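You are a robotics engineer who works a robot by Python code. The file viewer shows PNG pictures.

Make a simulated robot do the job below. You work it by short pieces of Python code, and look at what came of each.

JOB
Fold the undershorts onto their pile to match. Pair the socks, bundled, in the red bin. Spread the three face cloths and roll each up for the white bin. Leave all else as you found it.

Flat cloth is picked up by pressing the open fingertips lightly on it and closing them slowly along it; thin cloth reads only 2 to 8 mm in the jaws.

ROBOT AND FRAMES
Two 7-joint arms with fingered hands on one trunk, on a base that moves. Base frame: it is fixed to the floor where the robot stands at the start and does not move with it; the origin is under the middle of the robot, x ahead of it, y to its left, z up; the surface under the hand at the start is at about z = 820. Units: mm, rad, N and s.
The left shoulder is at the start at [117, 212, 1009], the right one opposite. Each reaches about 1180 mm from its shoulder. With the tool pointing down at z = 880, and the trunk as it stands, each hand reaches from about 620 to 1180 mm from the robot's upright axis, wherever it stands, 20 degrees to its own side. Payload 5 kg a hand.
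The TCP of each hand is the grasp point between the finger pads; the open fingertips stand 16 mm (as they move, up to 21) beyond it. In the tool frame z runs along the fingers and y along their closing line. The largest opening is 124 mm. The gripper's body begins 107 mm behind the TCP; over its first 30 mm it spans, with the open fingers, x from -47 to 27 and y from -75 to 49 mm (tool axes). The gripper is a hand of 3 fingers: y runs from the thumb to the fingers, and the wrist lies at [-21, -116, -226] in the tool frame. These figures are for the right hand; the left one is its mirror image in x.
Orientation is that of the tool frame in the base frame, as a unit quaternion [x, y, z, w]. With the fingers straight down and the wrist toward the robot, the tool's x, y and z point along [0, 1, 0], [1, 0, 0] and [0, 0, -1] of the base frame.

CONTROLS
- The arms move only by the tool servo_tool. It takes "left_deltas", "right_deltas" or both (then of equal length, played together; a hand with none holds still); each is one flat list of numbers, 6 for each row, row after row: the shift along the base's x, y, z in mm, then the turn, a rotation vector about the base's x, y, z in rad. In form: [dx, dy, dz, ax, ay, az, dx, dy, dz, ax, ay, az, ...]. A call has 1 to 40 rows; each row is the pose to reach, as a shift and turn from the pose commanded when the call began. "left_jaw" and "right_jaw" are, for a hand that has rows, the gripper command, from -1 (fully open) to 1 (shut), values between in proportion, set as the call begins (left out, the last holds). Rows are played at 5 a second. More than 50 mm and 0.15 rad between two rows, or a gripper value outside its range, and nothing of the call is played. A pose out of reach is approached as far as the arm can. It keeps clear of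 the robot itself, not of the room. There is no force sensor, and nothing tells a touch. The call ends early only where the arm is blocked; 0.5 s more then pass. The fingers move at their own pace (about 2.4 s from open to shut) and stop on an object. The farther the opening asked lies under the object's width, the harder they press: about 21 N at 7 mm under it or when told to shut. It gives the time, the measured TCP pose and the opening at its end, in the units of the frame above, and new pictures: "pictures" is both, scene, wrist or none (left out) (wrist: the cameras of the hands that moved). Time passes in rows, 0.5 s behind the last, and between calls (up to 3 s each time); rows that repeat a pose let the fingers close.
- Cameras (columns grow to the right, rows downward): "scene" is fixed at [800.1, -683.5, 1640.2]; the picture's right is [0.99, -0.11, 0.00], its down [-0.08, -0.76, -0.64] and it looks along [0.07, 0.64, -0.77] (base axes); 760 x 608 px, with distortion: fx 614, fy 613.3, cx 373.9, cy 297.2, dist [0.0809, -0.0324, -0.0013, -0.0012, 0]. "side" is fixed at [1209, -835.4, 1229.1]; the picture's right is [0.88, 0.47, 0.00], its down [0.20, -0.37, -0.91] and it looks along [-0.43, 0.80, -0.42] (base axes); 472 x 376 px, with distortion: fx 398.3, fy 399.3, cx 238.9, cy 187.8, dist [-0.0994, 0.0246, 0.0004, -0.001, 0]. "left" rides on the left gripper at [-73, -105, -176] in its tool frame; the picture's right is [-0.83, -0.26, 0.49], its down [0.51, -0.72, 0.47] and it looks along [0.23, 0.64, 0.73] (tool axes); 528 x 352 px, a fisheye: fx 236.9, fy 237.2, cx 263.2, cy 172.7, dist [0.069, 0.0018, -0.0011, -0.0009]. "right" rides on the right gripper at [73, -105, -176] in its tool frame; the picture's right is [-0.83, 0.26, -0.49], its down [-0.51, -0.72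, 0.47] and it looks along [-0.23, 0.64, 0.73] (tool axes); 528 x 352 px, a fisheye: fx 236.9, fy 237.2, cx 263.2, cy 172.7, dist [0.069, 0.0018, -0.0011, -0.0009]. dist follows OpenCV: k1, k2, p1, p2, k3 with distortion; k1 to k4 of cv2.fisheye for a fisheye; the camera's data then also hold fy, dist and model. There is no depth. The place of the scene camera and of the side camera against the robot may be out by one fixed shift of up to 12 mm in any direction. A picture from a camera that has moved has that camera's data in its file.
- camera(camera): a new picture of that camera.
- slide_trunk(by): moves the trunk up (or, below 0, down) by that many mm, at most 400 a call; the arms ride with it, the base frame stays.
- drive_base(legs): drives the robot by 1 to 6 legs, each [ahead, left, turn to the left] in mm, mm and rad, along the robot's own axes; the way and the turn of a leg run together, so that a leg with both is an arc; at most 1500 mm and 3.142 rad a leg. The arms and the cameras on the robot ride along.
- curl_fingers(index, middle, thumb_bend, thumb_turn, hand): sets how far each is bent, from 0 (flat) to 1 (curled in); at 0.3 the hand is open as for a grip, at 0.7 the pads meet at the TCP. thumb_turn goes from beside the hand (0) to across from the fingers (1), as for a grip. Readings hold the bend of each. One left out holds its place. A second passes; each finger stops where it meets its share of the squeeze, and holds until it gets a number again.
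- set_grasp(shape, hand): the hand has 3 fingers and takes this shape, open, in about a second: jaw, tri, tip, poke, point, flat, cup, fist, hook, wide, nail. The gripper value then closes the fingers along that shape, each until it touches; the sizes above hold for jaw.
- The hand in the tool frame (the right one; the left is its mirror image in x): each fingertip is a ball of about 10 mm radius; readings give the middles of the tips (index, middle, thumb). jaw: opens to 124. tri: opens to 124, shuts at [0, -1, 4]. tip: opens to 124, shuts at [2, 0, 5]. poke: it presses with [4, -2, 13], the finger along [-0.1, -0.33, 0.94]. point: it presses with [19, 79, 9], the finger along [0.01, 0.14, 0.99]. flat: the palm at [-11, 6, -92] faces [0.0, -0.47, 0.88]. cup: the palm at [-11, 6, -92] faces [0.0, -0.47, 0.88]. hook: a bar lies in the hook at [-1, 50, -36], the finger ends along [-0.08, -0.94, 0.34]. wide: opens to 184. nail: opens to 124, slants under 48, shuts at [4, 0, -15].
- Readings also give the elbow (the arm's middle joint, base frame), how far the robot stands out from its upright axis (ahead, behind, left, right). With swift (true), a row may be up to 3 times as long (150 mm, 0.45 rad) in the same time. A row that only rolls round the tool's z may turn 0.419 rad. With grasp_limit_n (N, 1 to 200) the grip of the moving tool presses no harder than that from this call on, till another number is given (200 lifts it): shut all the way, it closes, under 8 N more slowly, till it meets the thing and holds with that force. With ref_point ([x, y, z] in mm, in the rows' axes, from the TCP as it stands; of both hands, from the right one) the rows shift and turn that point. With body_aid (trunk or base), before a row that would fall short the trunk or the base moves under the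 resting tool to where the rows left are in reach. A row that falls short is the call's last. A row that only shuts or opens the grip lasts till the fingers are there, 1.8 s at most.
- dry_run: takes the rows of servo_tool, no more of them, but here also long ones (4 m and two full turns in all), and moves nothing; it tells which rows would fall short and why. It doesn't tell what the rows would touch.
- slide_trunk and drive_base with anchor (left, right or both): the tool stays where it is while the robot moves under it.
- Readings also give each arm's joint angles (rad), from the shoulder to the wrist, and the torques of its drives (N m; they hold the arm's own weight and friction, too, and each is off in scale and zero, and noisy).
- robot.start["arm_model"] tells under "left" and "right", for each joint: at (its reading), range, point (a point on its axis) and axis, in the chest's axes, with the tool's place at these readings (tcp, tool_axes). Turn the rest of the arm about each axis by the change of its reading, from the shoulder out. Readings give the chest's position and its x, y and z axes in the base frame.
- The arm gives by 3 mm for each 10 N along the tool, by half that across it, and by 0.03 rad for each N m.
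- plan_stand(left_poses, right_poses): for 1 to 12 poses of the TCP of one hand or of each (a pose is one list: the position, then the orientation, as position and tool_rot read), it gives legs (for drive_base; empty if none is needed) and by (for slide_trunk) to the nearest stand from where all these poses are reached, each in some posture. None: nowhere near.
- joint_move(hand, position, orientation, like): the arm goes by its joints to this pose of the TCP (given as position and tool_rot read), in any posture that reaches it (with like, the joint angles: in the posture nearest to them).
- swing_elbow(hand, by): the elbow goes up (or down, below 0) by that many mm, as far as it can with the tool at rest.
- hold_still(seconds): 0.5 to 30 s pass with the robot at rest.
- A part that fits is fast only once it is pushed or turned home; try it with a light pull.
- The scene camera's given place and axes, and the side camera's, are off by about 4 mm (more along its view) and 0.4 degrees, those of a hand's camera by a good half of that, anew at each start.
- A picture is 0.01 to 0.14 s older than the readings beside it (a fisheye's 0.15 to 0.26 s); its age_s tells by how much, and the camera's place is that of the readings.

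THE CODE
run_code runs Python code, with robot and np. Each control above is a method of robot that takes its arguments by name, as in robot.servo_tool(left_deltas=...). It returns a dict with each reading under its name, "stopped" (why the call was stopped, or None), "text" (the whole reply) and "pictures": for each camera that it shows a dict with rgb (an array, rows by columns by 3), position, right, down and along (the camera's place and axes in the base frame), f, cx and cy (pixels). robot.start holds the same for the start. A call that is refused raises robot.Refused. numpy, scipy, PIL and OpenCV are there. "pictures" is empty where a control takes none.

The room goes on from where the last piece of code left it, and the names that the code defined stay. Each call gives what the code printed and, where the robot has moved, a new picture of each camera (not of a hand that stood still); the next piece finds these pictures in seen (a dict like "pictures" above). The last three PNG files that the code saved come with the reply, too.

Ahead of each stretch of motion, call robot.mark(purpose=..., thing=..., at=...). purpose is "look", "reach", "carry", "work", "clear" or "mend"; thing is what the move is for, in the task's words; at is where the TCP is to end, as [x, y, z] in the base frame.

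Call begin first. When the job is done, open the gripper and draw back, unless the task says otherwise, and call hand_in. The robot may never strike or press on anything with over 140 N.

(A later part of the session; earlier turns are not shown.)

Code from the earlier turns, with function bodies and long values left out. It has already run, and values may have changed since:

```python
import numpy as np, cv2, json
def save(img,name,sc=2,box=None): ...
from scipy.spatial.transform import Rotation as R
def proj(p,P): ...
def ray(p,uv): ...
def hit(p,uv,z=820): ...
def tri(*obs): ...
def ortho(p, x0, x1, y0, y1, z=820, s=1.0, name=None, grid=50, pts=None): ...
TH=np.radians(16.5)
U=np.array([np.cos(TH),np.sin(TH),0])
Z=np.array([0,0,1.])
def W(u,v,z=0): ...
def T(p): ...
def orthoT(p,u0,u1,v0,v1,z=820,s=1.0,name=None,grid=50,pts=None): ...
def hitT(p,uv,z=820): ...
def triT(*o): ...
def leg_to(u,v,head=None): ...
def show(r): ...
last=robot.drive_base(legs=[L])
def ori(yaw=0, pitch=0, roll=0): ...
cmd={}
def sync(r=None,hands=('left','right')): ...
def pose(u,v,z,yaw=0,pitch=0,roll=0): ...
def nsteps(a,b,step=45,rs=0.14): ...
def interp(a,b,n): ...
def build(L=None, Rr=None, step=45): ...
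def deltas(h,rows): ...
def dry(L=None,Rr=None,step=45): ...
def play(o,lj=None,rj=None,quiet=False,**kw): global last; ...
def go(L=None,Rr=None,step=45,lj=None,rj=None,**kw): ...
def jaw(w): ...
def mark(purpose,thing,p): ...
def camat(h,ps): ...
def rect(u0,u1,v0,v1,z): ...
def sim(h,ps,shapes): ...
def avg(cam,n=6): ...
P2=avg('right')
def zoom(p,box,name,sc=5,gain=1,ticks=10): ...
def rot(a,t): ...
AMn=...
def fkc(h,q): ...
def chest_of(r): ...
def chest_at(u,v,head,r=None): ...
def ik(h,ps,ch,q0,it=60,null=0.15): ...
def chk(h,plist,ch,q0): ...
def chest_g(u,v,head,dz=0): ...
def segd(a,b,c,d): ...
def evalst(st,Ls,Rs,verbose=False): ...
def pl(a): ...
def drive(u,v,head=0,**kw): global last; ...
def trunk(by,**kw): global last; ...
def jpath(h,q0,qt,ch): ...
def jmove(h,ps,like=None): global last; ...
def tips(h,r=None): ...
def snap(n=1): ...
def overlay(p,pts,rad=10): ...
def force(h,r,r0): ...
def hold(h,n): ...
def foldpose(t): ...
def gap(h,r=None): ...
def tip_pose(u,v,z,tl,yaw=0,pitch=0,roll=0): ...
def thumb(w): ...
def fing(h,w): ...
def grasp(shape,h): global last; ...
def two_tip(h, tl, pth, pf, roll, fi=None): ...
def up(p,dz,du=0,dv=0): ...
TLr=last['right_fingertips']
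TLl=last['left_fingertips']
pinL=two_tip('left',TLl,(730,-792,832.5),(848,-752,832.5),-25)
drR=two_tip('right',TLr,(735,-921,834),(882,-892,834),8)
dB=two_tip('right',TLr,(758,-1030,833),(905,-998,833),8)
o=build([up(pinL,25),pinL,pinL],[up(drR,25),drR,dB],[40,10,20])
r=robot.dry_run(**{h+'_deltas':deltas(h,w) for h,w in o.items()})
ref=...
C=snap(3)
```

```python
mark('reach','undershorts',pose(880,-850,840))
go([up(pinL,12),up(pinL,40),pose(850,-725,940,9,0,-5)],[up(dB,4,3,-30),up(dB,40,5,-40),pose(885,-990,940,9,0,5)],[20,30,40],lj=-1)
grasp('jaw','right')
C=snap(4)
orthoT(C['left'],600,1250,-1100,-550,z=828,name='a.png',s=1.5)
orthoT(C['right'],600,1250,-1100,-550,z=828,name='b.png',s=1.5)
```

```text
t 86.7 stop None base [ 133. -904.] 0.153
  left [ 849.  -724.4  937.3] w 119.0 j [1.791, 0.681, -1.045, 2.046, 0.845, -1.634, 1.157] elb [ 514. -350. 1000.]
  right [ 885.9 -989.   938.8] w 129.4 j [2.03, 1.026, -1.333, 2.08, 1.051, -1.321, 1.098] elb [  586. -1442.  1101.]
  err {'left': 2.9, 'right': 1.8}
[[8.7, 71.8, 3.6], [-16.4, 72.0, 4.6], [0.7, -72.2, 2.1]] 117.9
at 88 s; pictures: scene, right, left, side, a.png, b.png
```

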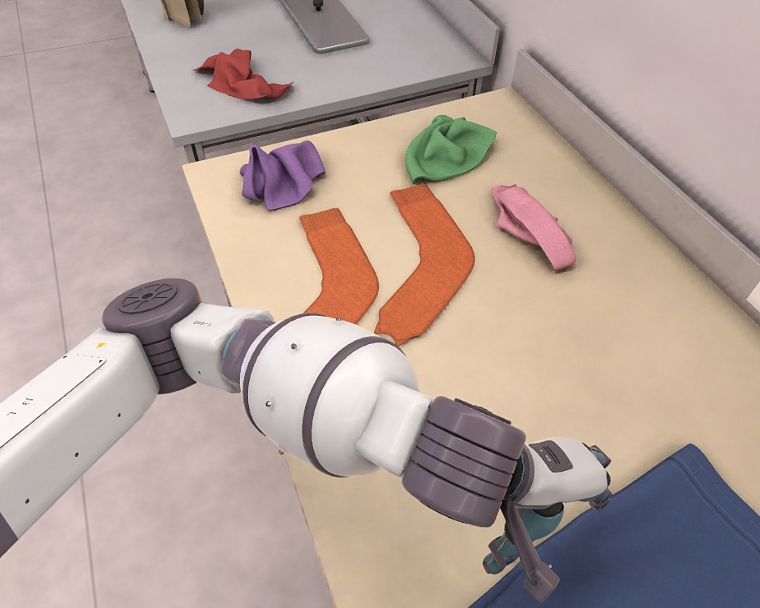

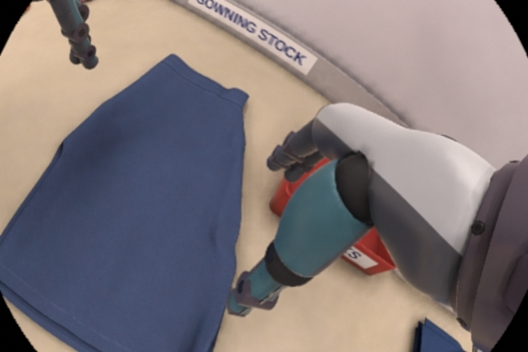

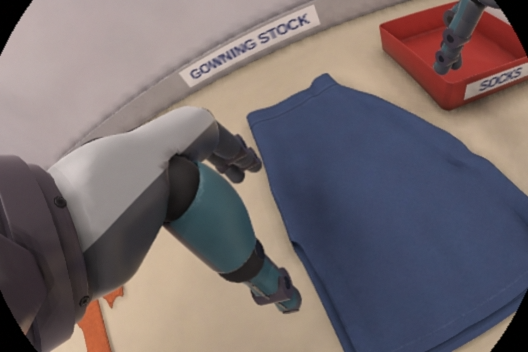

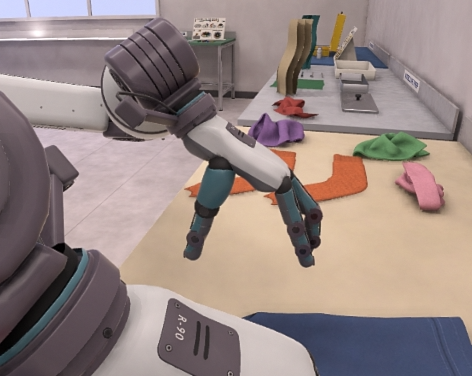

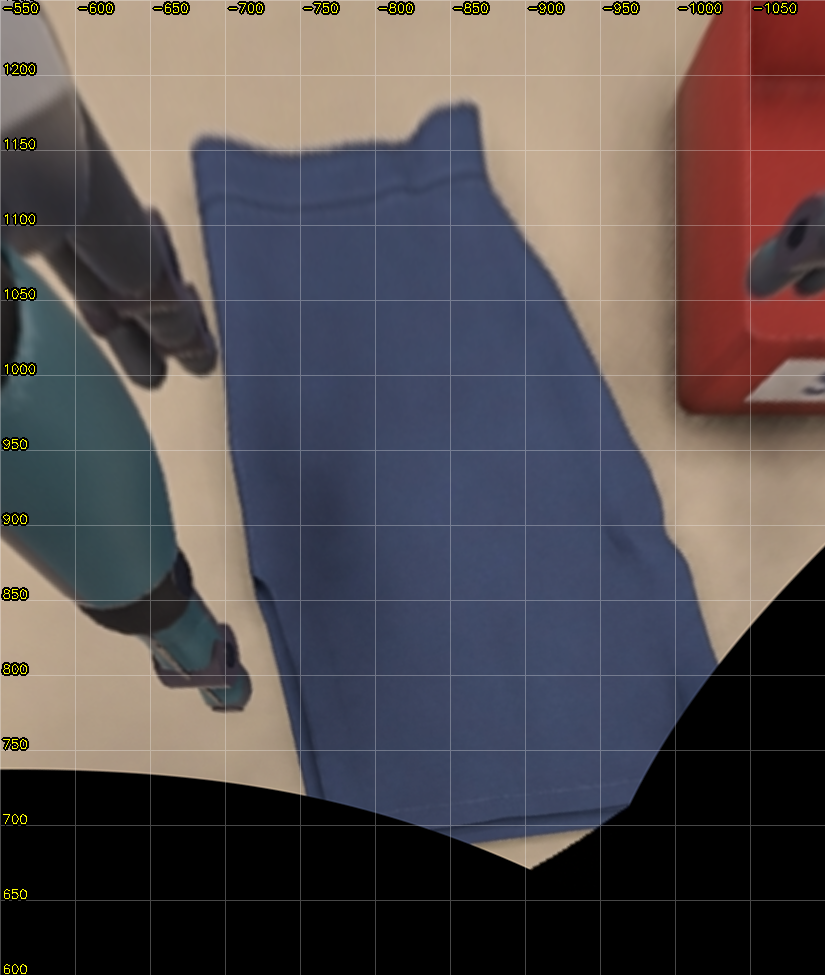

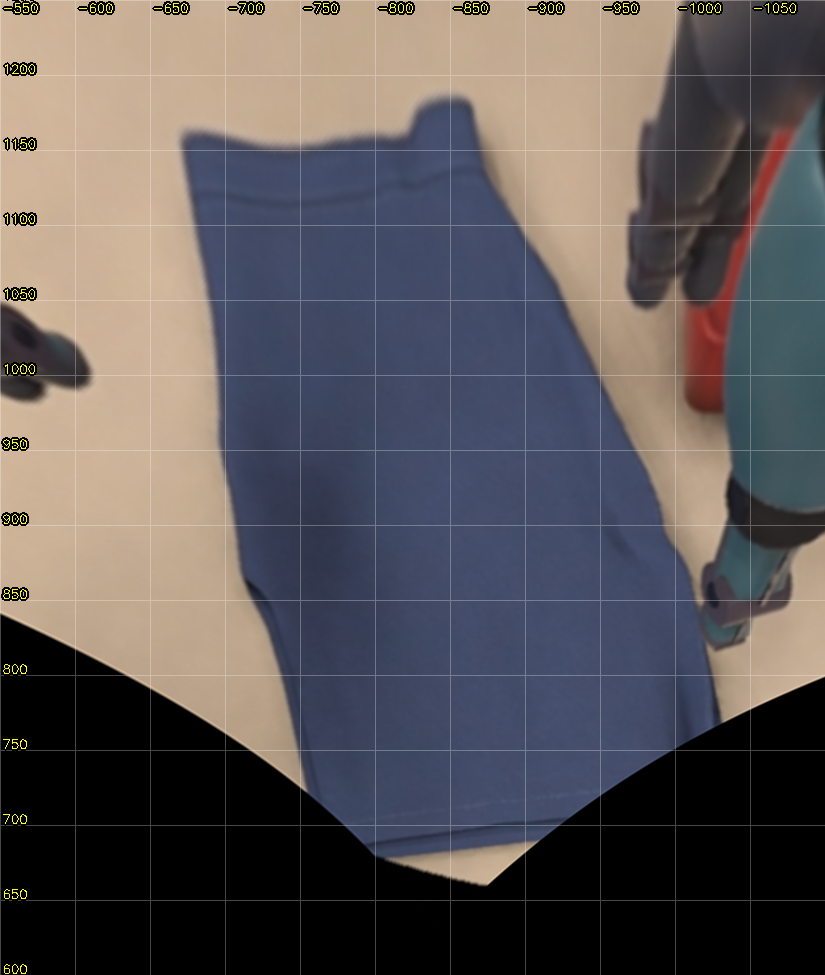

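```python
def chest_g(u,v,head,dz=120):
    bow=np.radians(40-dz*0.05); A=rot(np.array([0,1.,0]),bow); Rz=rot(Z,TH+np.radians(head))
    return W(u,v)+Rz@np.array([102-dz*0.21,0,1022+dz]),Rz@A
QL=np.array(last['left_joint angles']); QRf=np.array(last['right_joint angles'])
Ls=[(683,-1230,1100,90,0,-3),(683,-1400,980,90,15,-3),(683,-1540,875,90,30,-3),(683,-1620,890,90,30,-3)]
Rs=[(875,-1230,1100,90,0,3),(875,-1400,980,90,15,3),(875,-1540,875,90,30,3),(875,-1620,890,90,30,3)]
res=[]
for u in(150,230):
  for v in(-1800,-1900,-2000,-2100):
    for hd in(35,50,65):
        res.append(((u,v,hd),evalst((u,v,hd,120),Ls,Rs)))
for r in sorted(res,key=lambda r:(r[1][0]>3,r[1][3]))[:10]: print(r)
evalst((200,-2000,55,120),Ls,Rs,True)
gL=pose(886,-755,837.5,8,0,-2); gR=pose(913,-945,837.5,8,0,2)
dry([up(gL,25),gL,up(gL,290)],[up(gR,25),gR,up(gR,290)])
orthoT(P2,500,1450,-2500,-1600,z=820,name='a.png',s=1.0)
```

```text
((150, -1900, 35), (0, 949, 192, np.float64(0.97)))
((150, -2000, 50), (0, 993, 192, np.float64(0.98)))
((230, -2000, 50), (0, 1008, 192, np.float64(0.98)))
((230, -2100, 65), (0, 1054, 192, np.float64(0.98)))
((150, -1800, 35), (0, 970, 192, np.float64(0.99)))
((150, -1900, 50), (0, 1039, 192, np.float64(1.0)))
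((230, -1900, 50), (0, 1057, 192, np.float64(1.0)))
((230, -2000, 65), (0, 1075, 192, np.float64(1.0)))
((150, -2000, 35), (259, 939, 192, np.float64(0.97)))
((230, -2100, 50), (263, 837, 87, np.float64(0.98)))
(683, -1230, 1100, 90, 0, -3) 0 [ 2.37  0.38 -1.46  1.38  1.07 -1.74  1.53] [  218. -1353.  1226.] | (875, -1230, 1100, 90, 0, 3) 0 [ 2.25  0.37 -1.22  0.83  1.52 -1.28 -0.15] [  804. -1753.  1184.]
(683, -1400, 980, 90, 15, -3) 0 [ 2.45  0.27 -1.81  1.84  1.01 -1.8   2.12] [  262. -1376.  1256.] | (875, -1400, 980, 90, 15, 3) 0 [ 1.87  0.92 -1.08  1.65  1.4  -0.93  0.07] [  899. -1999.  1056.]
(683, -1540, 875, 90, 30, -3) 0 [ 2.47 -0.1  -2.08  1.93  1.04 -1.96  2.61] [  407. -1474.  1256.] | (875, -1540, 875, 90, 30, 3) 0 [ 1.43  1.29 -0.98  1.95  1.47 -0.36 -0.08] [  874. -2193.  1037.]
(683, -1620, 890, 90, 30, -3) 0 [ 2.54 -0.25 -2.04  1.94  1.22 -1.98  2.72] [  448. -1534.  1284.] | (875, -1620, 890, 90, 30, 3) 0 [ 1.33  1.49 -0.94  2.06  1.75 -0.27 -0.31] [  851. -2266.  1095.]
every row is in reach
left fingertips at the last pose, as now bent (base frame): [[1132.0, -451.0, 1123.0], [1123.0, -429.0, 1121.0], [998.0, -502.0, 1125.0]]
right fingertips at the last pose, as now bent (base frame): [[1206.0, -609.0, 1123.0], [1217.0, -632.0, 1121.0], [1079.0, -677.0, 1125.0]]
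at 88 s; pictures: scene, side, a.png
```

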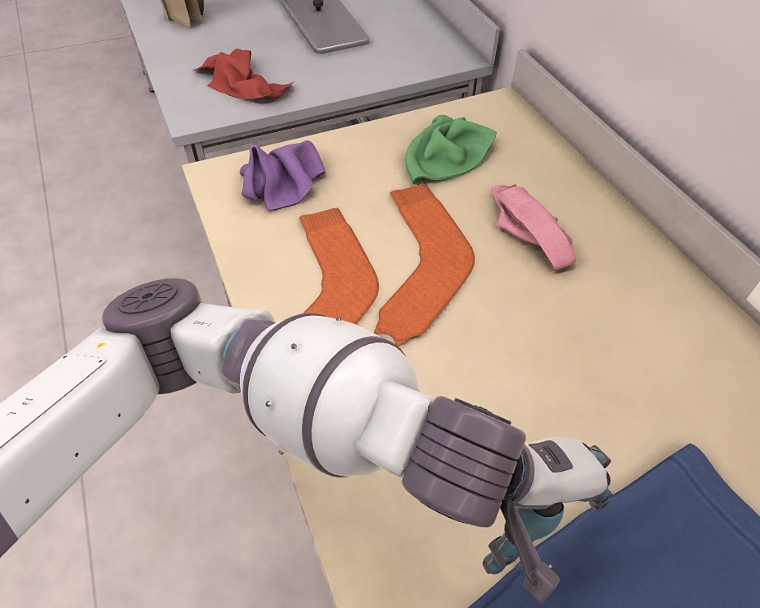

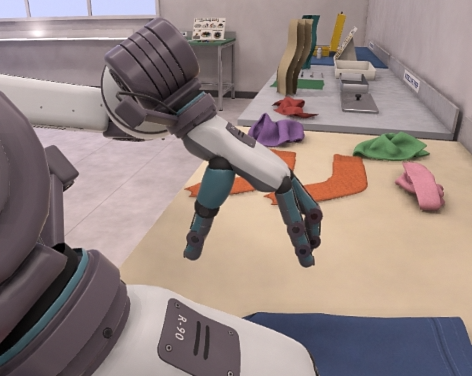

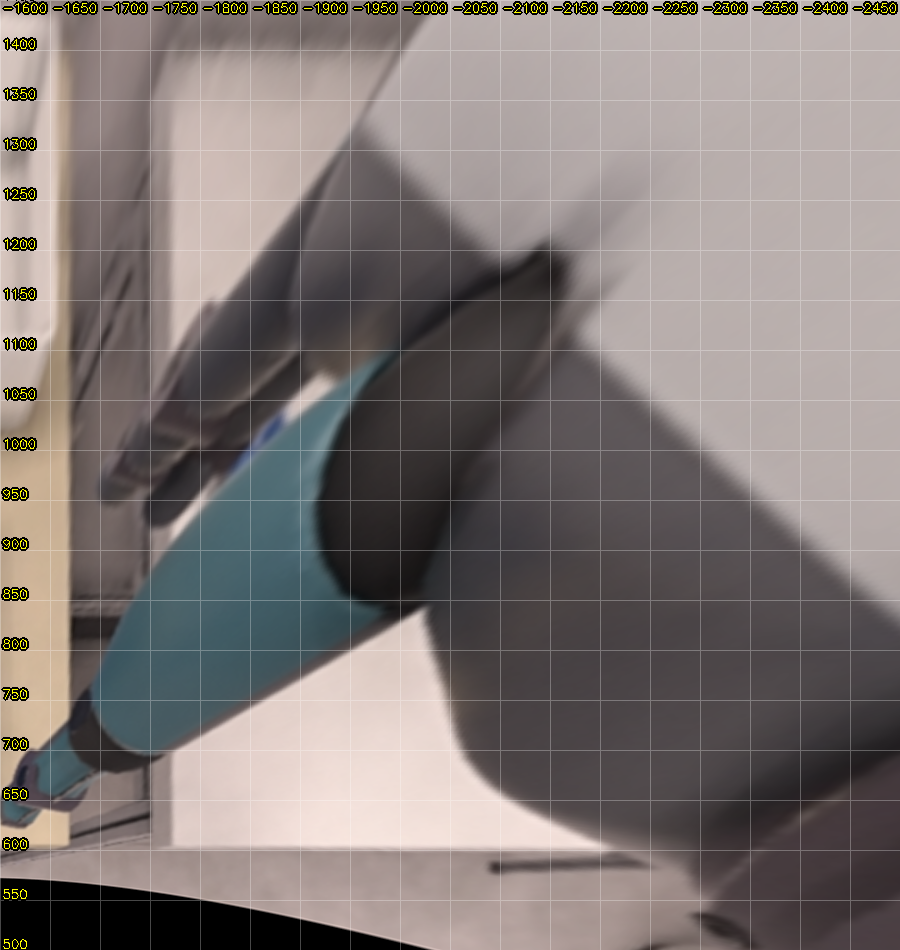

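```python
c60=camat('left',pose(695.7,-894.5,848,-90,12)); c57=camat('left',pose(692.2,-1055,850.6,-90,14)); c40=camat('left',pose(705.5,-599.7,1006.6,-90,-9.3))
print('foot',triT((c60,(184,84)),(c57,(182,92)),(c40,(120,14))))
print('top',triT((P2,(432,77)),(c60,(143,50))), triT((P2,(460,103)),(c60,(153,46))))
for s in(500,600,700,800,900,1000):
    print(s,T(P2['position']+s*ray(P2,(432,77))).round(),T(P2['position']+s*ray(P2,(460,103))).round(),T(P2['position']+s*ray(P2,(398,120))).round())
print(hitT(c40,(120,14),820),hitT(c60,(184,84),820),hitT(c57,(182,92),820))
def poseX(u,v,z,yaw,tilt,roll=0):
    # yaw, then tilt about the table's u axis so that the fingers point to +v
    r=R.from_rotvec(U*np.radians(tilt))*ori(yaw,0,roll); return (W(u,v,z),r)
def evalP(st,Ls,Rs,verbose=False):
    ch=chest_g(*st); ql,qr=QL,QRf; worst=0; lim=0; E=[]
    for a,b in zip(Ls,Rs):
        ql,el,pl=ik('left',a,ch,ql,30); qr,er,pr=ik('right',b,ch,qr,30); worst=max(worst,el,er); E.append(T(pr[3]).round())
        for h,q in(('left',ql),('right',qr)):
            rg=AMn[h]['rng']; x=np.abs((q-rg.mean(1))/((rg[:,1]-rg[:,0])/2)); lim=max(lim,x.max())
        if verbose: print(round(el),ql,T(pl[3]).round(0),'|',round(er),qr,T(pr[3]).round(0))
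    return round(worst),round(float(lim),2),E[-2].tolist(),E[-1].tolist()
for yl,yr in((70,85),(60,80)):
  Ls=[poseX(683,-1230,1100,yl,0),poseX(683,-1400,980,yl,12),poseX(683,-1540,875,yl,25),poseX(683,-1610,890,yl,25)]
  Rs=[poseX(875,-1230,1100,yr,0),poseX(875,-1400,980,yr,12),poseX(875,-1540,875,yr,25),poseX(875,-1610,890,yr,25)]
  for st in[(60,-1650,20,120),(60,-1750,25,120),(100,-1750,30,120),(100,-1850,35,120),(150,-1750,30,220),(50,-1600,15,120),(100,-1650,25,220)]:
    print(yl,st,evalP(st,Ls,Rs))
```

```text
foot (array([ 1343.5, -3036.7,   771.7]), [85.2, 36.0, 120.7])
top (array([ 1049.3, -2012.7,  1150.8]), [47.9, 47.9]) (array([ 1045.4, -2180.6,  1149.5]), [55.2, 55.2])
500 [  901. -1846.  1187.] [  847. -1889.  1187.] [  893. -1845.  1083.]
600 [  968. -1919.  1192.] [  904. -1971.  1192.] [  959. -1919.  1067.]
700 [ 1036. -1993.  1197.] [  961. -2053.  1197.] [ 1025. -1992.  1051.]
800 [ 1104. -2066.  1202.] [ 1018. -2135.  1202.] [ 1092. -2065.  1036.]
900 [ 1172. -2139.  1208.] [ 1075. -2217.  1207.] [ 1158. -2138.  1020.]
1000 [ 1240. -2213.  1213.] [ 1132. -2299.  1212.] [ 1224. -2211.  1004.]
[ 1542.3 -3538.6   820. ] [ 1024.5 -2079.7   820. ] [ 1105.6 -2375.5   820. ]
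70 (60, -1650, 20, 120) (0, 0.98, [590.0, -2060.0, 946.0], [562.0, -2097.0, 944.0])
70 (60, -1750, 25, 120) (0, 0.96, [634.0, -2097.0, 950.0], [608.0, -2143.0, 950.0])
70 (100, -1750, 30, 120) (0, 0.97, [673.0, -2127.0, 979.0], [642.0, -2177.0, 991.0])
70 (100, -1850, 35, 120) (0, 0.95, [717.0, -2148.0, 979.0], [692.0, -2206.0, 993.0])
70 (150, -1750, 30, 220) (0, 0.97, [696.0, -2140.0, 1062.0], [663.0, -2193.0, 1076.0])
70 (50, -1600, 15, 120) (0, 0.99, [559.0, -2026.0, 937.0], [534.0, -2057.0, 934.0])
70 (100, -1650, 25, 220) (0, 0.99, [602.0, -2081.0, 1039.0], [567.0, -2119.0, 1037.0])
60 (60, -1650, 20, 120) (0, 0.96, [588.0, -2070.0, 954.0], [558.0, -2107.0, 953.0])
60 (60, -1750, 25, 120) (0, 0.95, [633.0, -2106.0, 959.0], [606.0, -2153.0, 961.0])
60 (100, -1750, 30, 120) (0, 0.95, [673.0, -2134.0, 989.0], [641.0, -2185.0, 1005.0])
60 (100, -1850, 35, 120) (0, 0.94, [717.0, -2154.0, 987.0], [692.0, -2213.0, 1005.0])
60 (150, -1750, 30, 220) (0, 0.96, [698.0, -2145.0, 1076.0], [665.0, -2199.0, 1093.0])
60 (50, -1600, 15, 120) (0, 0.97, [555.0, -2035.0, 943.0], [529.0, -2067.0, 940.0])
60 (100, -1650, 25, 220) (0, 0.98, [602.0, -2090.0, 1051.0], [567.0, -2129.0, 1053.0])
at 88 s; pictures: none, as the robot has not moved
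```

```python
mark('reach','undershorts',gL)
go([up(gL,30)],[up(gR,30)],20,lj=jaw(84),rj=jaw(84)); ref=last
go([gL],[gR],10)
print([T(t).round(1) for t in tips('left')],[T(t).round(1) for t in tips('right')],force('left',last,ref),force('right',last,ref))
mark('work','undershorts',up(gL,270))
play({'left':hold('left',11),'right':hold('right',11)},1,1,grasp_limit_n=14)
print(gap('left'),gap('right'),last['left_fingertips'],last['right_fingertips'])
```

```text
t 89.8 stop None base [ 133. -904.] 0.153
  left [ 885.7 -753.9  866.7] w 84.2 j [1.749, 0.592, -1.141, 1.93, 0.721, -1.573, 1.133] elb [ 534. -383.  975.]
  right [ 914.9 -944.4  865.8] w 84.7 j [1.963, 0.892, -1.407, 1.99, 0.892, -1.318, 1.171] elb [  622. -1396.  1069.]
  err {'left': 1.4, 'right': 2.6}
t 90.8 stop None base [ 133. -904.] 0.153
  left [ 886.5 -756.7  837.9] w 84.6 j [1.719, 0.595, -1.168, 1.925, 0.681, -1.534, 1.145] elb [ 529. -384.  969.]
  right [ 914.6 -945.7  839. ] w 84.7 j [1.922, 0.89, -1.419, 1.983, 0.841, -1.288, 1.185] elb [  625. -1395.  1057.]
  err {'left': 1.8, 'right': 2.3}
[array([ 937.9, -757.4,  832.9]), array([ 936.1, -734. ,  833. ]), array([ 834.2, -764. ,  834.5])] [array([ 965.6, -930.4,  835.1]), array([ 968.8, -954.2,  835.2]), array([ 861.7, -952.7,  834.8])] [ 3.4 -1.   5.5] [2.2 0.8 3.3]
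t 93.6 stop None base [ 133. -904.] 0.153
  left [ 886.1 -756.8  838.3] w 23.4 j [1.719, 0.595, -1.168, 1.923, 0.686, -1.536, 1.145] elb [ 529. -384.  969.]
  right [ 913.8 -945.2  840.2] w 20.6 j [1.923, 0.89, -1.419, 1.983, 0.845, -1.288, 1.183] elb [  623. -1394.  1058.]
  err {'left': 2.0, 'right': 2.8}
[43.4 54.6] [42.9 49.1] [[-8.0, 14.9, 5.4], [14.8, 24.9, 4.4], [0.0, -27.7, 3.8]] [[7.7, 15.1, 6.4], [-15.7, 19.6, 5.1], [-0.2, -27.0, 3.5]]
at 94 s; pictures: scene, right, left, side
```

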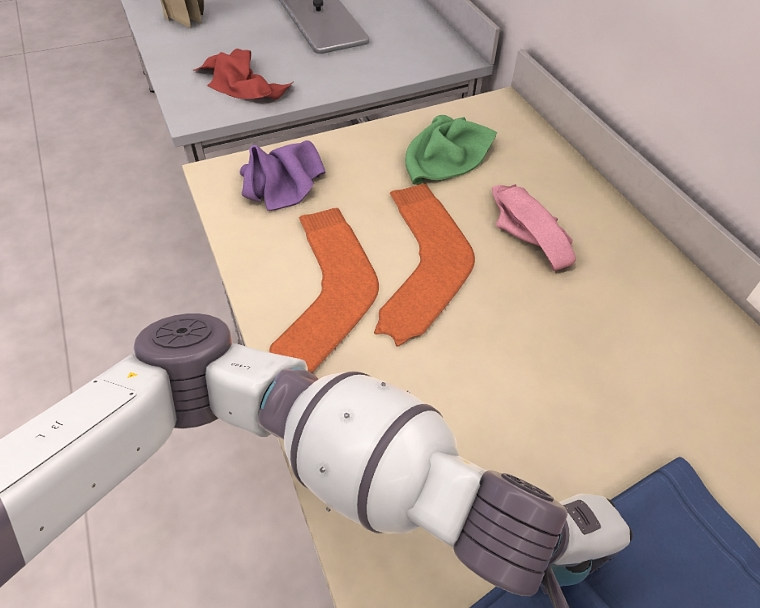

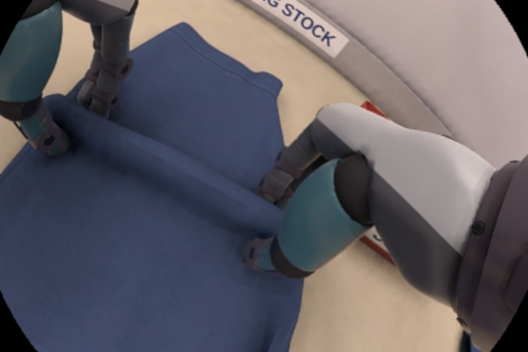

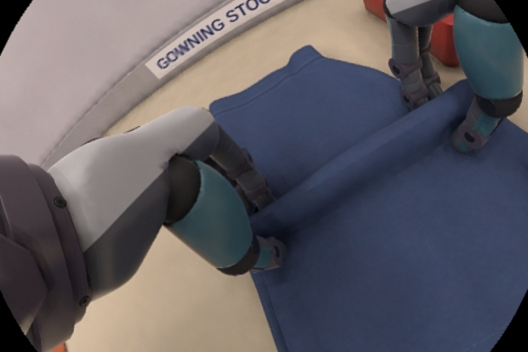

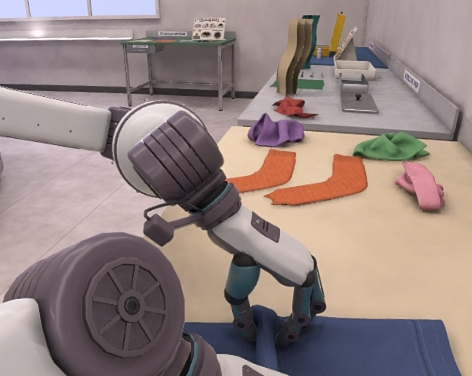

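```python
o={'left':[up(gL,1.5),up(gL,2.5),up(gL,3),up(gL,3)],'right':[up(gR,1.5),up(gR,3),up(gR,4),up(gR,4)]}
play(o,1,1)
print(gap('left'),gap('right'),last['left_fingertips'],last['right_fingertips'],last['left_bend'],last['right_bend'])
```

```text
t 96.5 stop None base [ 133. -904.] 0.153
  left [ 887.4 -755.7  840.5] w 3.1 j [1.721, 0.595, -1.164, 1.923, 0.689, -1.538, 1.143] elb [ 530. -382.  967.]
  right [ 913.2 -945.5  842.6] w 0.1 j [1.925, 0.89, -1.415, 1.984, 0.85, -1.292, 1.183] elb [  623. -1394.  1056.]
  err {'left': 1.6, 'right': 1.2}
[23.9 32.2] [26.9 32.3] [[-8.1, 1.5, 5.0], [15.3, 6.1, 3.5], [-1.4, -21.4, 3.6]] [[8.1, 5.2, 6.2], [-16.0, 6.7, 5.5], [1.1, -20.7, 4.2]] [0.71, 0.71, 0.63, 1.0] [0.69, 0.71, 0.65, 1.0]
at 97 s; pictures: scene, right, left, side
```

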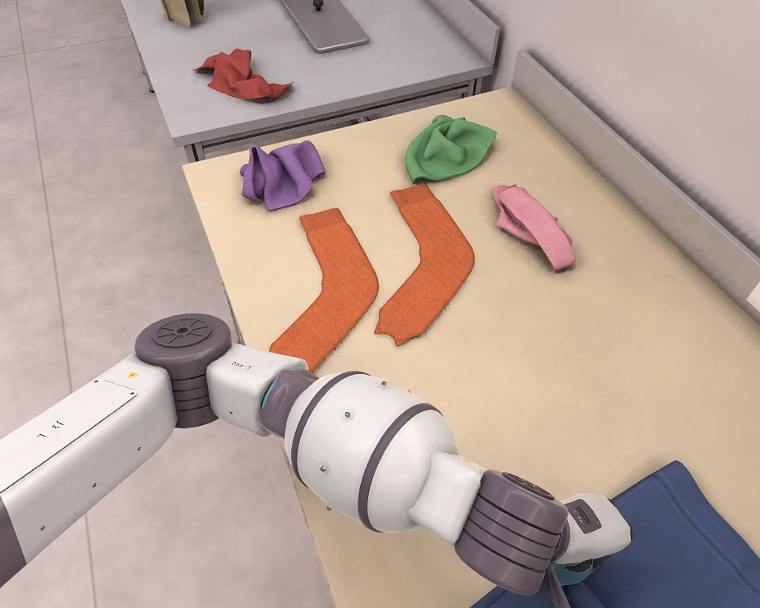

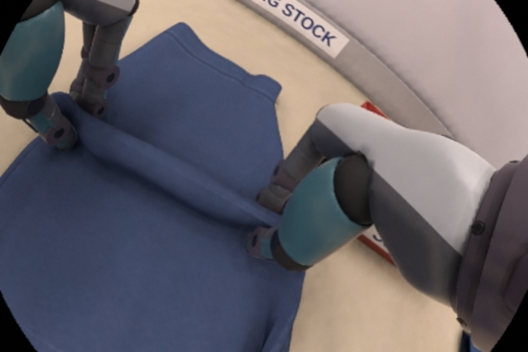

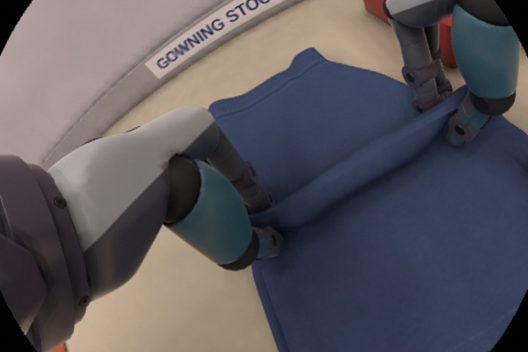

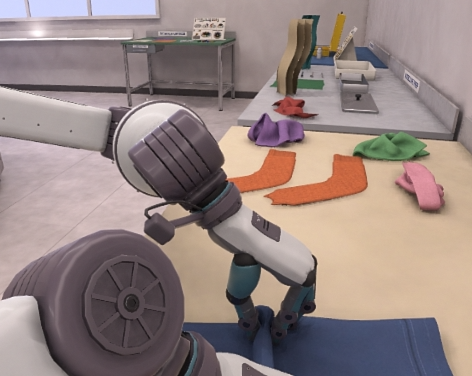

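```python
go([up(gL,20),up(gL,110)],[up(gR,20),up(gR,110)],[10,22])
print(gap('left'),gap('right'))
C=snap(2)
zoom(C['side'],(150,200,472,376),'a.png',4,1.6)
```

```text
t 98.5 stop None base [ 133. -904.] 0.153
  left [ 887.5 -755.9  946.8] w 2.2 j [1.845, 0.572, -1.086, 1.929, 0.819, -1.662, 1.115] elb [ 555. -389. 1016.]
  right [ 914.  -944.9  946.8] w 0.1 j [2.056, 0.888, -1.349, 1.991, 1.005, -1.405, 1.129] elb [  630. -1394.  1102.]
  err {'left': 1.8, 'right': 1.2}
[22.7 30.5] [26.9 30.2]
at 99 s; pictures: scene, right, left, side, a.png
```

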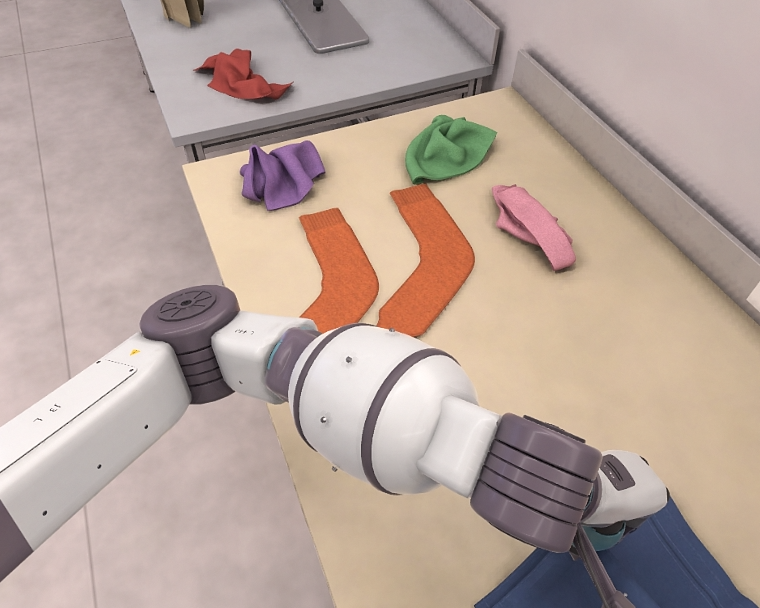

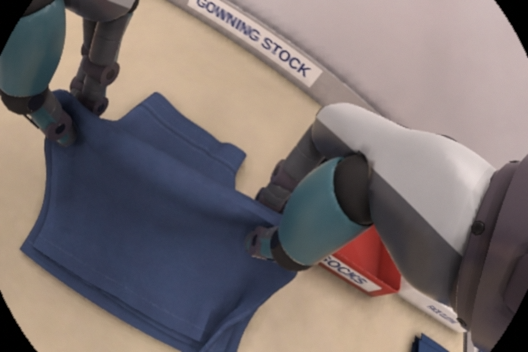

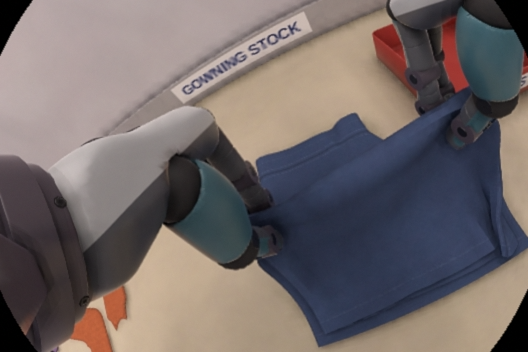

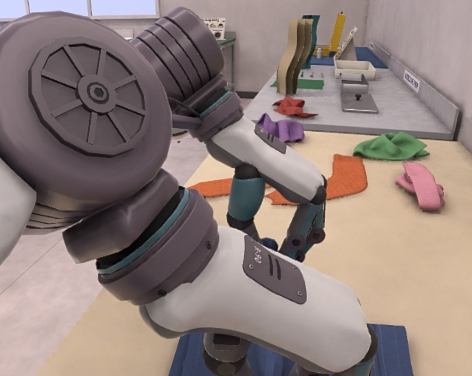

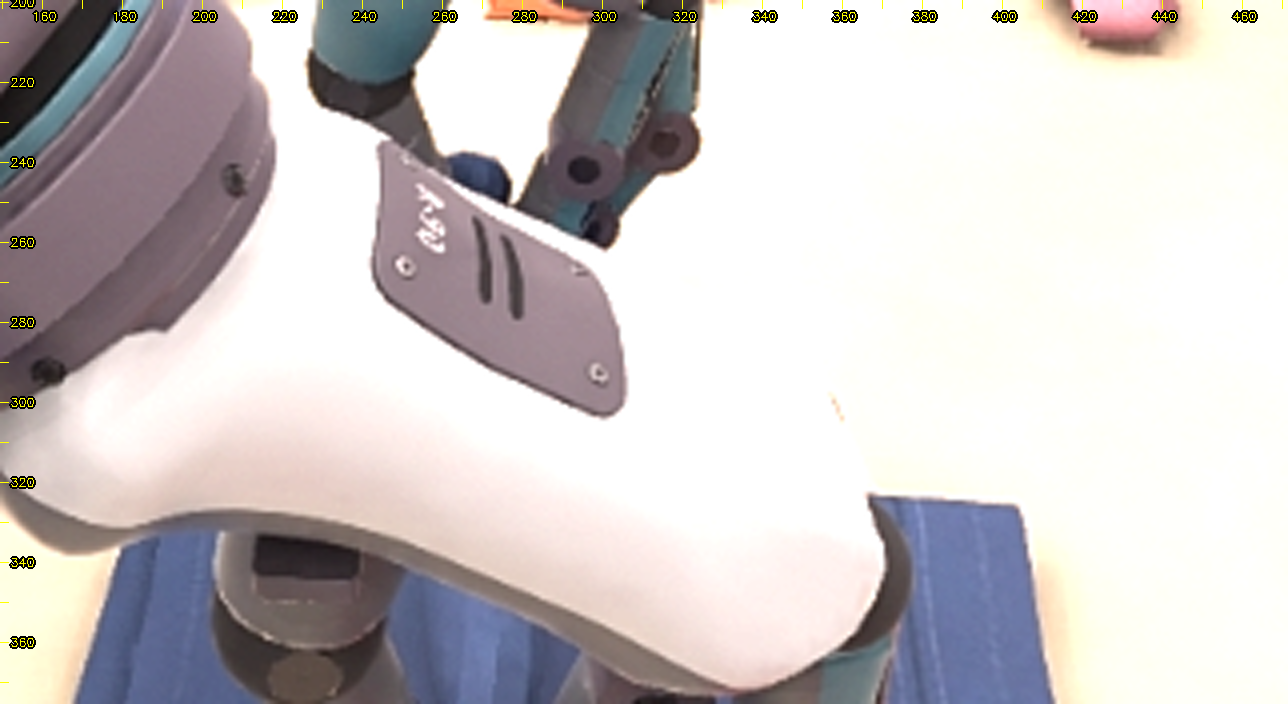

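```python
def pack(u,v,z,psi,tilt=0,dl=0,dr=0,half=95,roll=2):
    a=np.radians(psi); lf=W(-np.sin(a),np.cos(a)); m=W(u,v,z); Rt=R.from_rotvec(-lf*np.radians(tilt))
    return (m+half*lf,Rt*ori(psi+dl,0,-roll)),(m-half*lf,Rt*ori(psi+dr,0,roll))
def gopack(ps,step=45,**kw): return go([p[0] for p in ps],[p[1] for p in ps],step,**kw)
def drypack(ps,step=45): return dry([p[0] for p in ps],[p[1] for p in ps],step)
ps=[pack(900,-850,1060,8),pack(905,-830,1105,14,0,-2,0),pack(925,-770,1130,33,0,-8,-2,94.5),pack(945,-705,1130,52,0,-13,-3,94),pack(960,-650,1130,71,0,-18,-5,93.5)]
r=drypack(ps,30)
print(evalP((80,-1750,28,120),[pack(779,-1230,1100,90,0,-18,-5)[0],pack(779,-1400,980,90,12,-18,-5)[0],pack(779,-1540,875,90,25,-18,-5)[0],pack(779,-1600,880,90,25,-18,-5)[0]],[pack(779,-1230,1100,90,0,-18,-5)[1],pack(779,-1400,980,90,12,-18,-5)[1],pack(779,-1540,875,90,25,-18,-5)[1],pack(779,-1600,880,90,25,-18,-5)[1]],True))
if 'short' not in r['text']:
    mark('carry','undershorts',pose(779,-1540,875))
    gopack(ps,30); print(gap('left'),gap('right'))
```

```text
every row is in reach
left fingertips at the last pose, as now bent (base frame): [[1020.0, -347.0, 1125.0], [1000.0, -335.0, 1125.0], [1005.0, -365.0, 1126.0]]
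right fingertips at the last pose, as now bent (base frame): [[1192.0, -349.0, 1123.0], [1216.0, -352.0, 1123.0], [1196.0, -375.0, 1125.0]]
0 [ 2.51  0.71 -1.6   1.83  1.23 -1.84  1.78] [  250. -1097.  1261.] | 0 [ 2.25  0.2  -1.22  0.92  1.61 -1.3  -0.27] [  708. -1725.  1182.]
0 [ 2.6   0.35 -1.92  2.    1.27 -1.84  2.29] [  374. -1202.  1312.] | 0 [ 1.9   0.67 -1.07  1.53  1.58 -1.07 -0.24] [  730. -1953.  1044.]
0 [ 2.55 -0.12 -2.1   1.88  1.37 -1.9   2.61] [  495. -1387.  1292.] | 0 [ 1.47  0.95 -0.83  1.71  1.79 -0.82 -0.58] [  654. -2108.   959.]
0 [ 2.56 -0.23 -2.06  1.81  1.44 -1.93  2.63] [  508. -1438.  1291.] | 0 [ 1.35  1.03 -0.69  1.75  1.85 -0.87 -0.65] [  628. -2149.   956.]
(0, 0.96, [654.0, -2108.0, 959.0], [628.0, -2149.0, 956.0])
t 103.3 stop None base [ 133. -904.] 0.153
  left [ 871.2 -617.8 1128.4] w 1.6 j [2.555, 0.689, -1.604, 1.799, 1.265, -1.854, 1.768] elb [ 507. -352. 1277.]
  right [1047.8 -678.5 1128.3] w 0.0 j [2.26, 0.185, -1.159, 0.901, 1.585, -1.351, -0.271] elb [  729. -1080.  1191.]
  err {'left': 2.4, 'right': 2.6}
[23.5 30.1] [25.2 31.1]
at 103 s; pictures: scene, right, left, side
```

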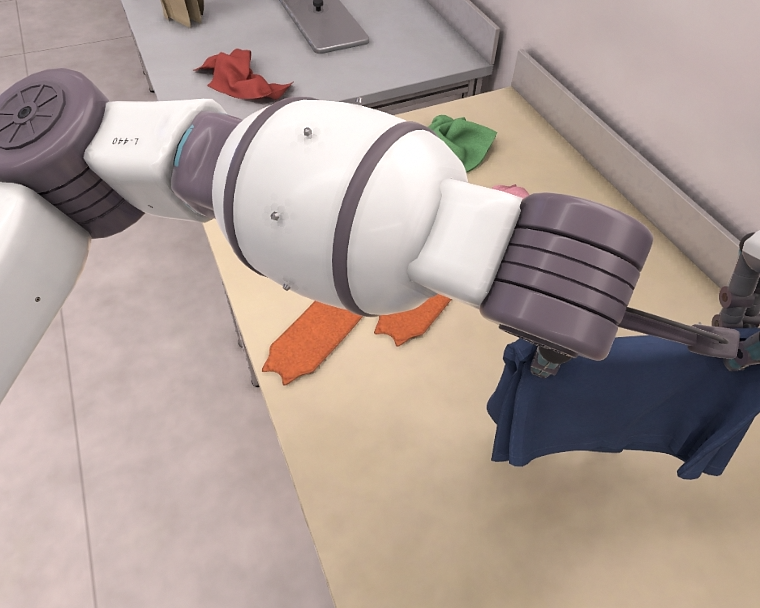

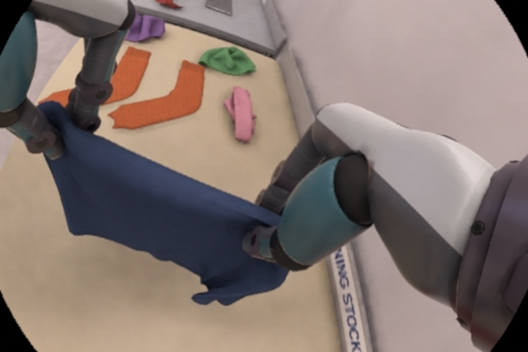

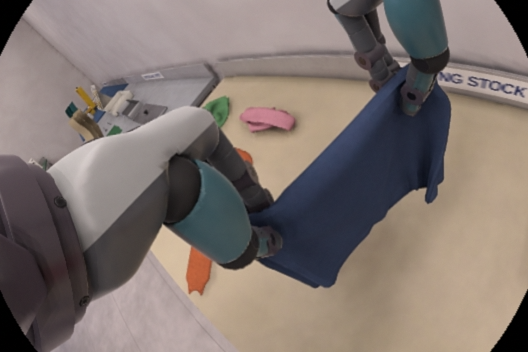

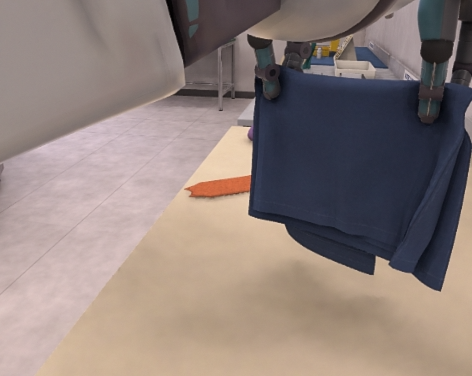

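```python
C=snap(4)
zoom(C['side'],(230,50,472,300),'a.png',5,2.2)
zoom(C['scene'],(470,320,760,500),'b.png',5,2.2)
zoom(C['right'],(20,80,320,320),'c.png',4.5,2.2)
```

```text
at 107 s; pictures: a.png, b.png, c.png
```

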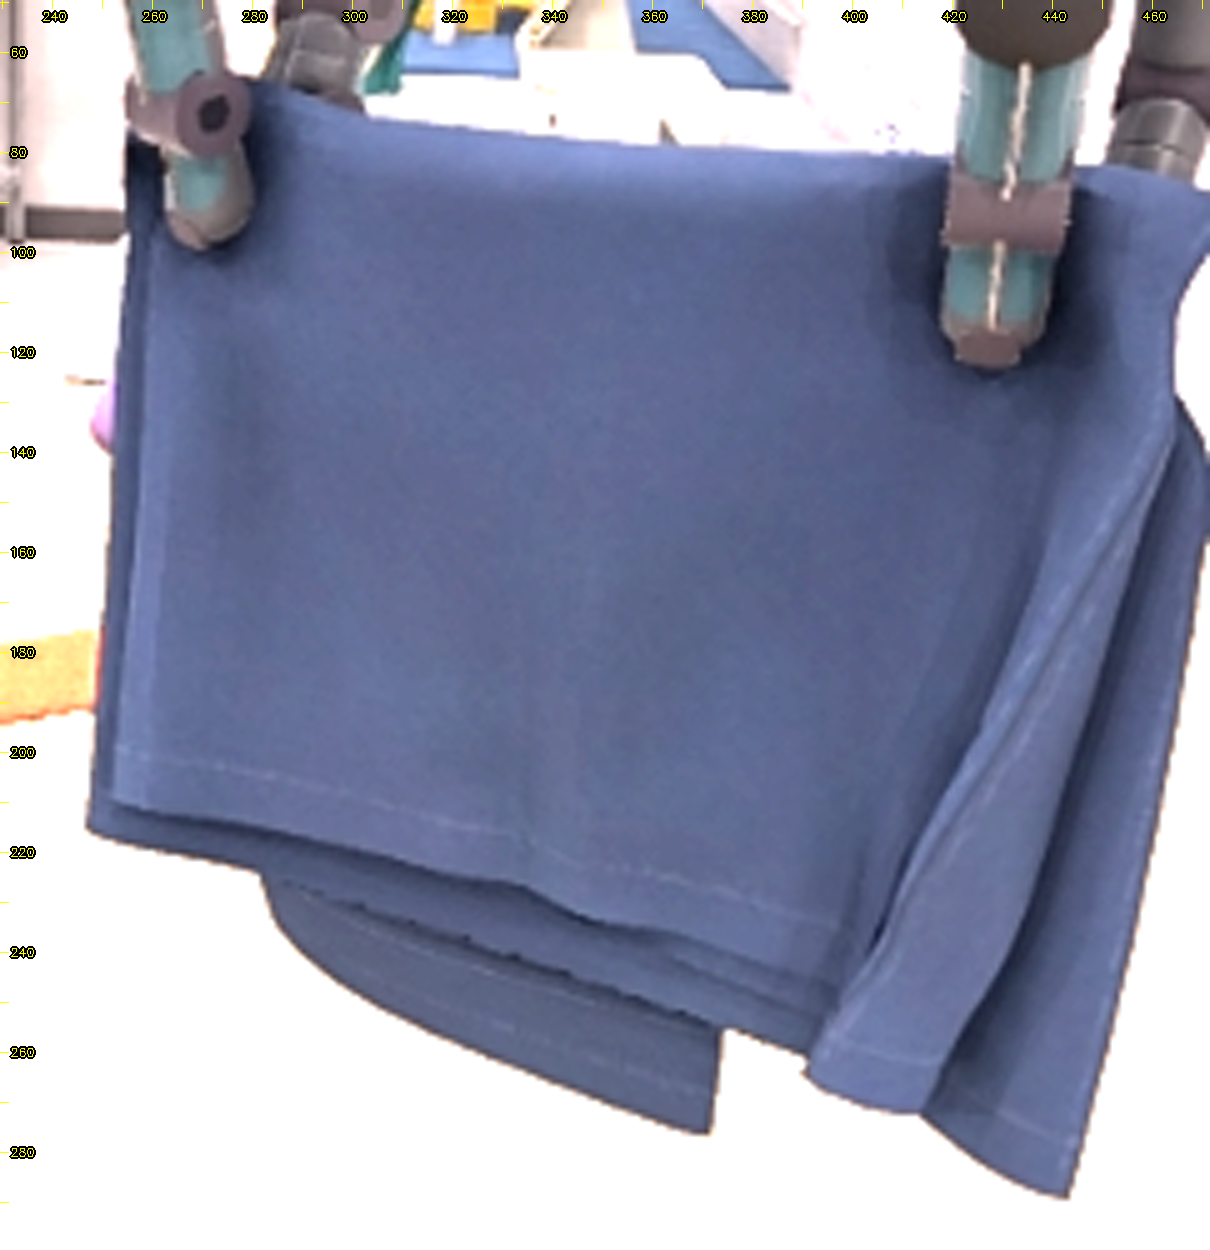

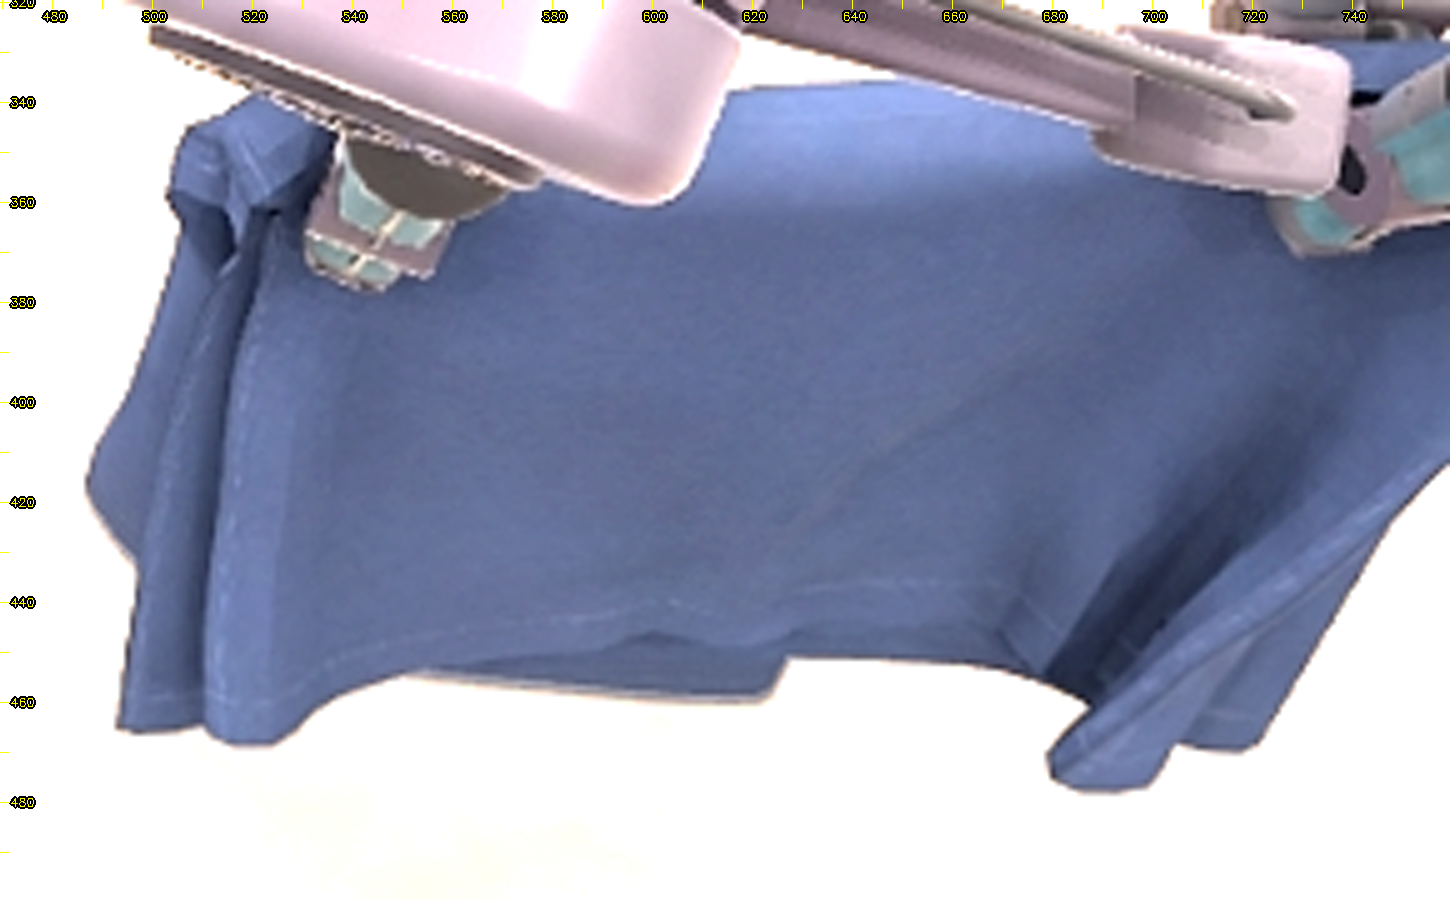

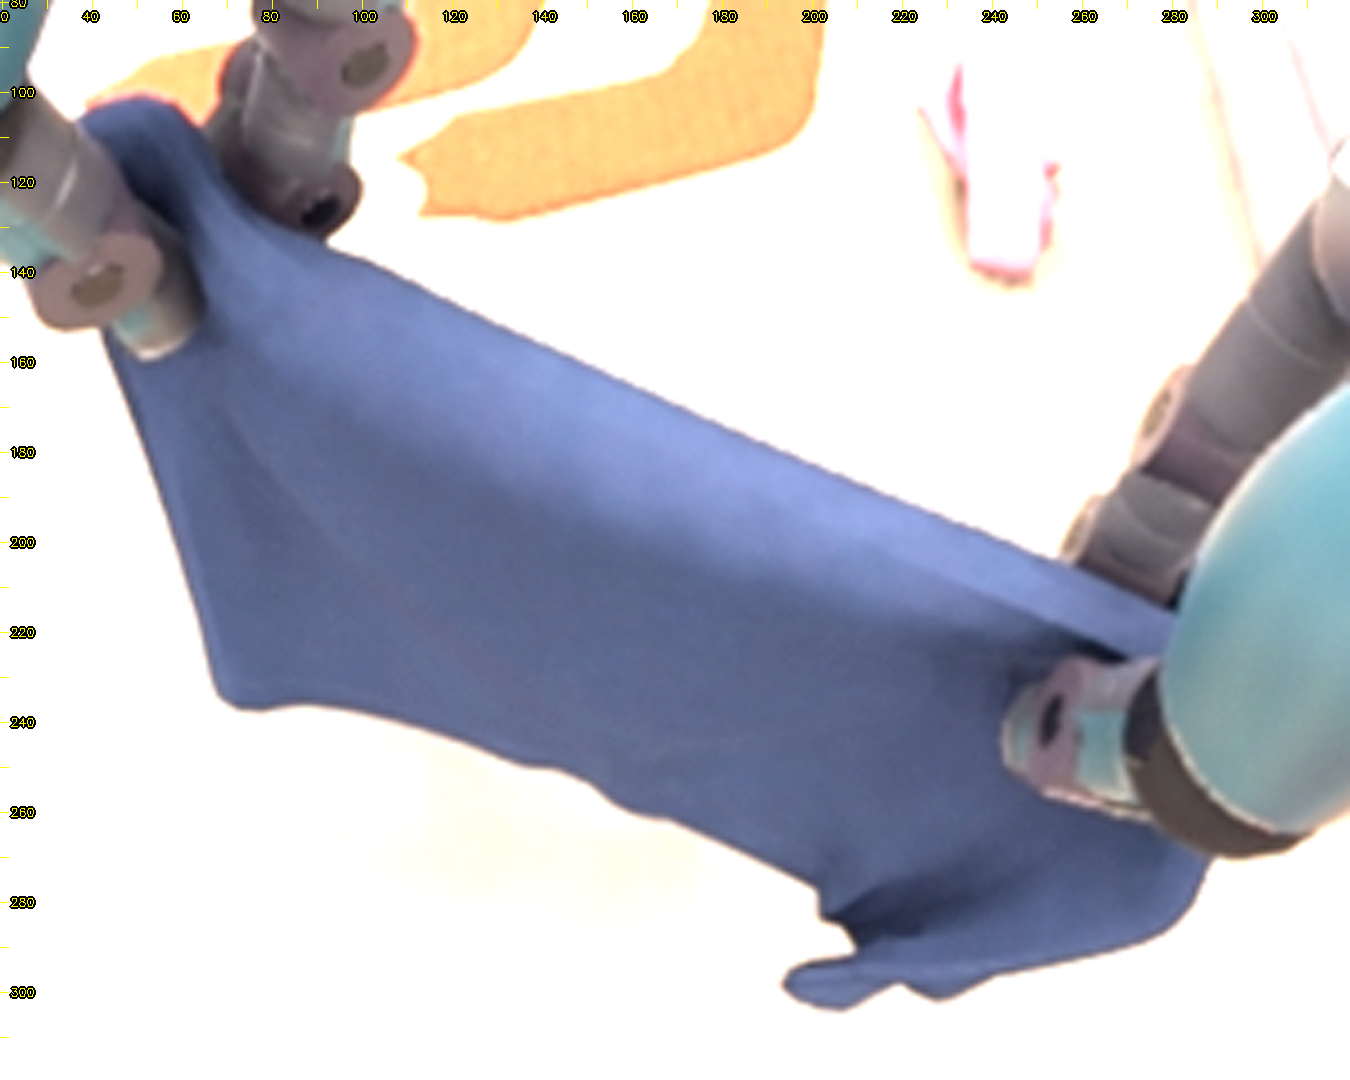

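```python
m=W(960,-650,1130); a=np.radians(71); fw=W(np.cos(a),np.sin(a)); lf=W(-np.sin(a),np.cos(a))
for n,s,c in[('top outer',(390,264),(679,471)),('top outer bend',(416,271),(700,477)),('low outer',(443,289),(721,469)),('low inner',(247,215),(493,465)),('top inner',(252,210),(510,465)),('waist outer',(371,276),(623,459)),('waist fold',(283,228),(487,417))]:
    X,e=tri((C['side'],s),(C['scene'],c)); d=X-m; print(n,'ahead',round(d@fw),'left',round(d@lf),'dz',round(d[2]),e)
```

```text
top outer ahead -57 left -85 dz -180 [0.9, 0.9]
top outer bend ahead -62 left -111 dz -180 [4.2, 4.2]
low outer ahead -48 left -147 dz -200 [0.4, 0.4]
low inner ahead -35 left 126 dz -184 [1.0, 1.0]
top inner ahead -45 left 112 dz -166 [0.1, 0.1]
waist outer ahead -10 left -57 dz -241 [1.9, 1.9]
waist fold ahead 62 left 108 dz -249 [1.4, 1.4]
at 107 s; pictures: none, as the robot has not moved
```

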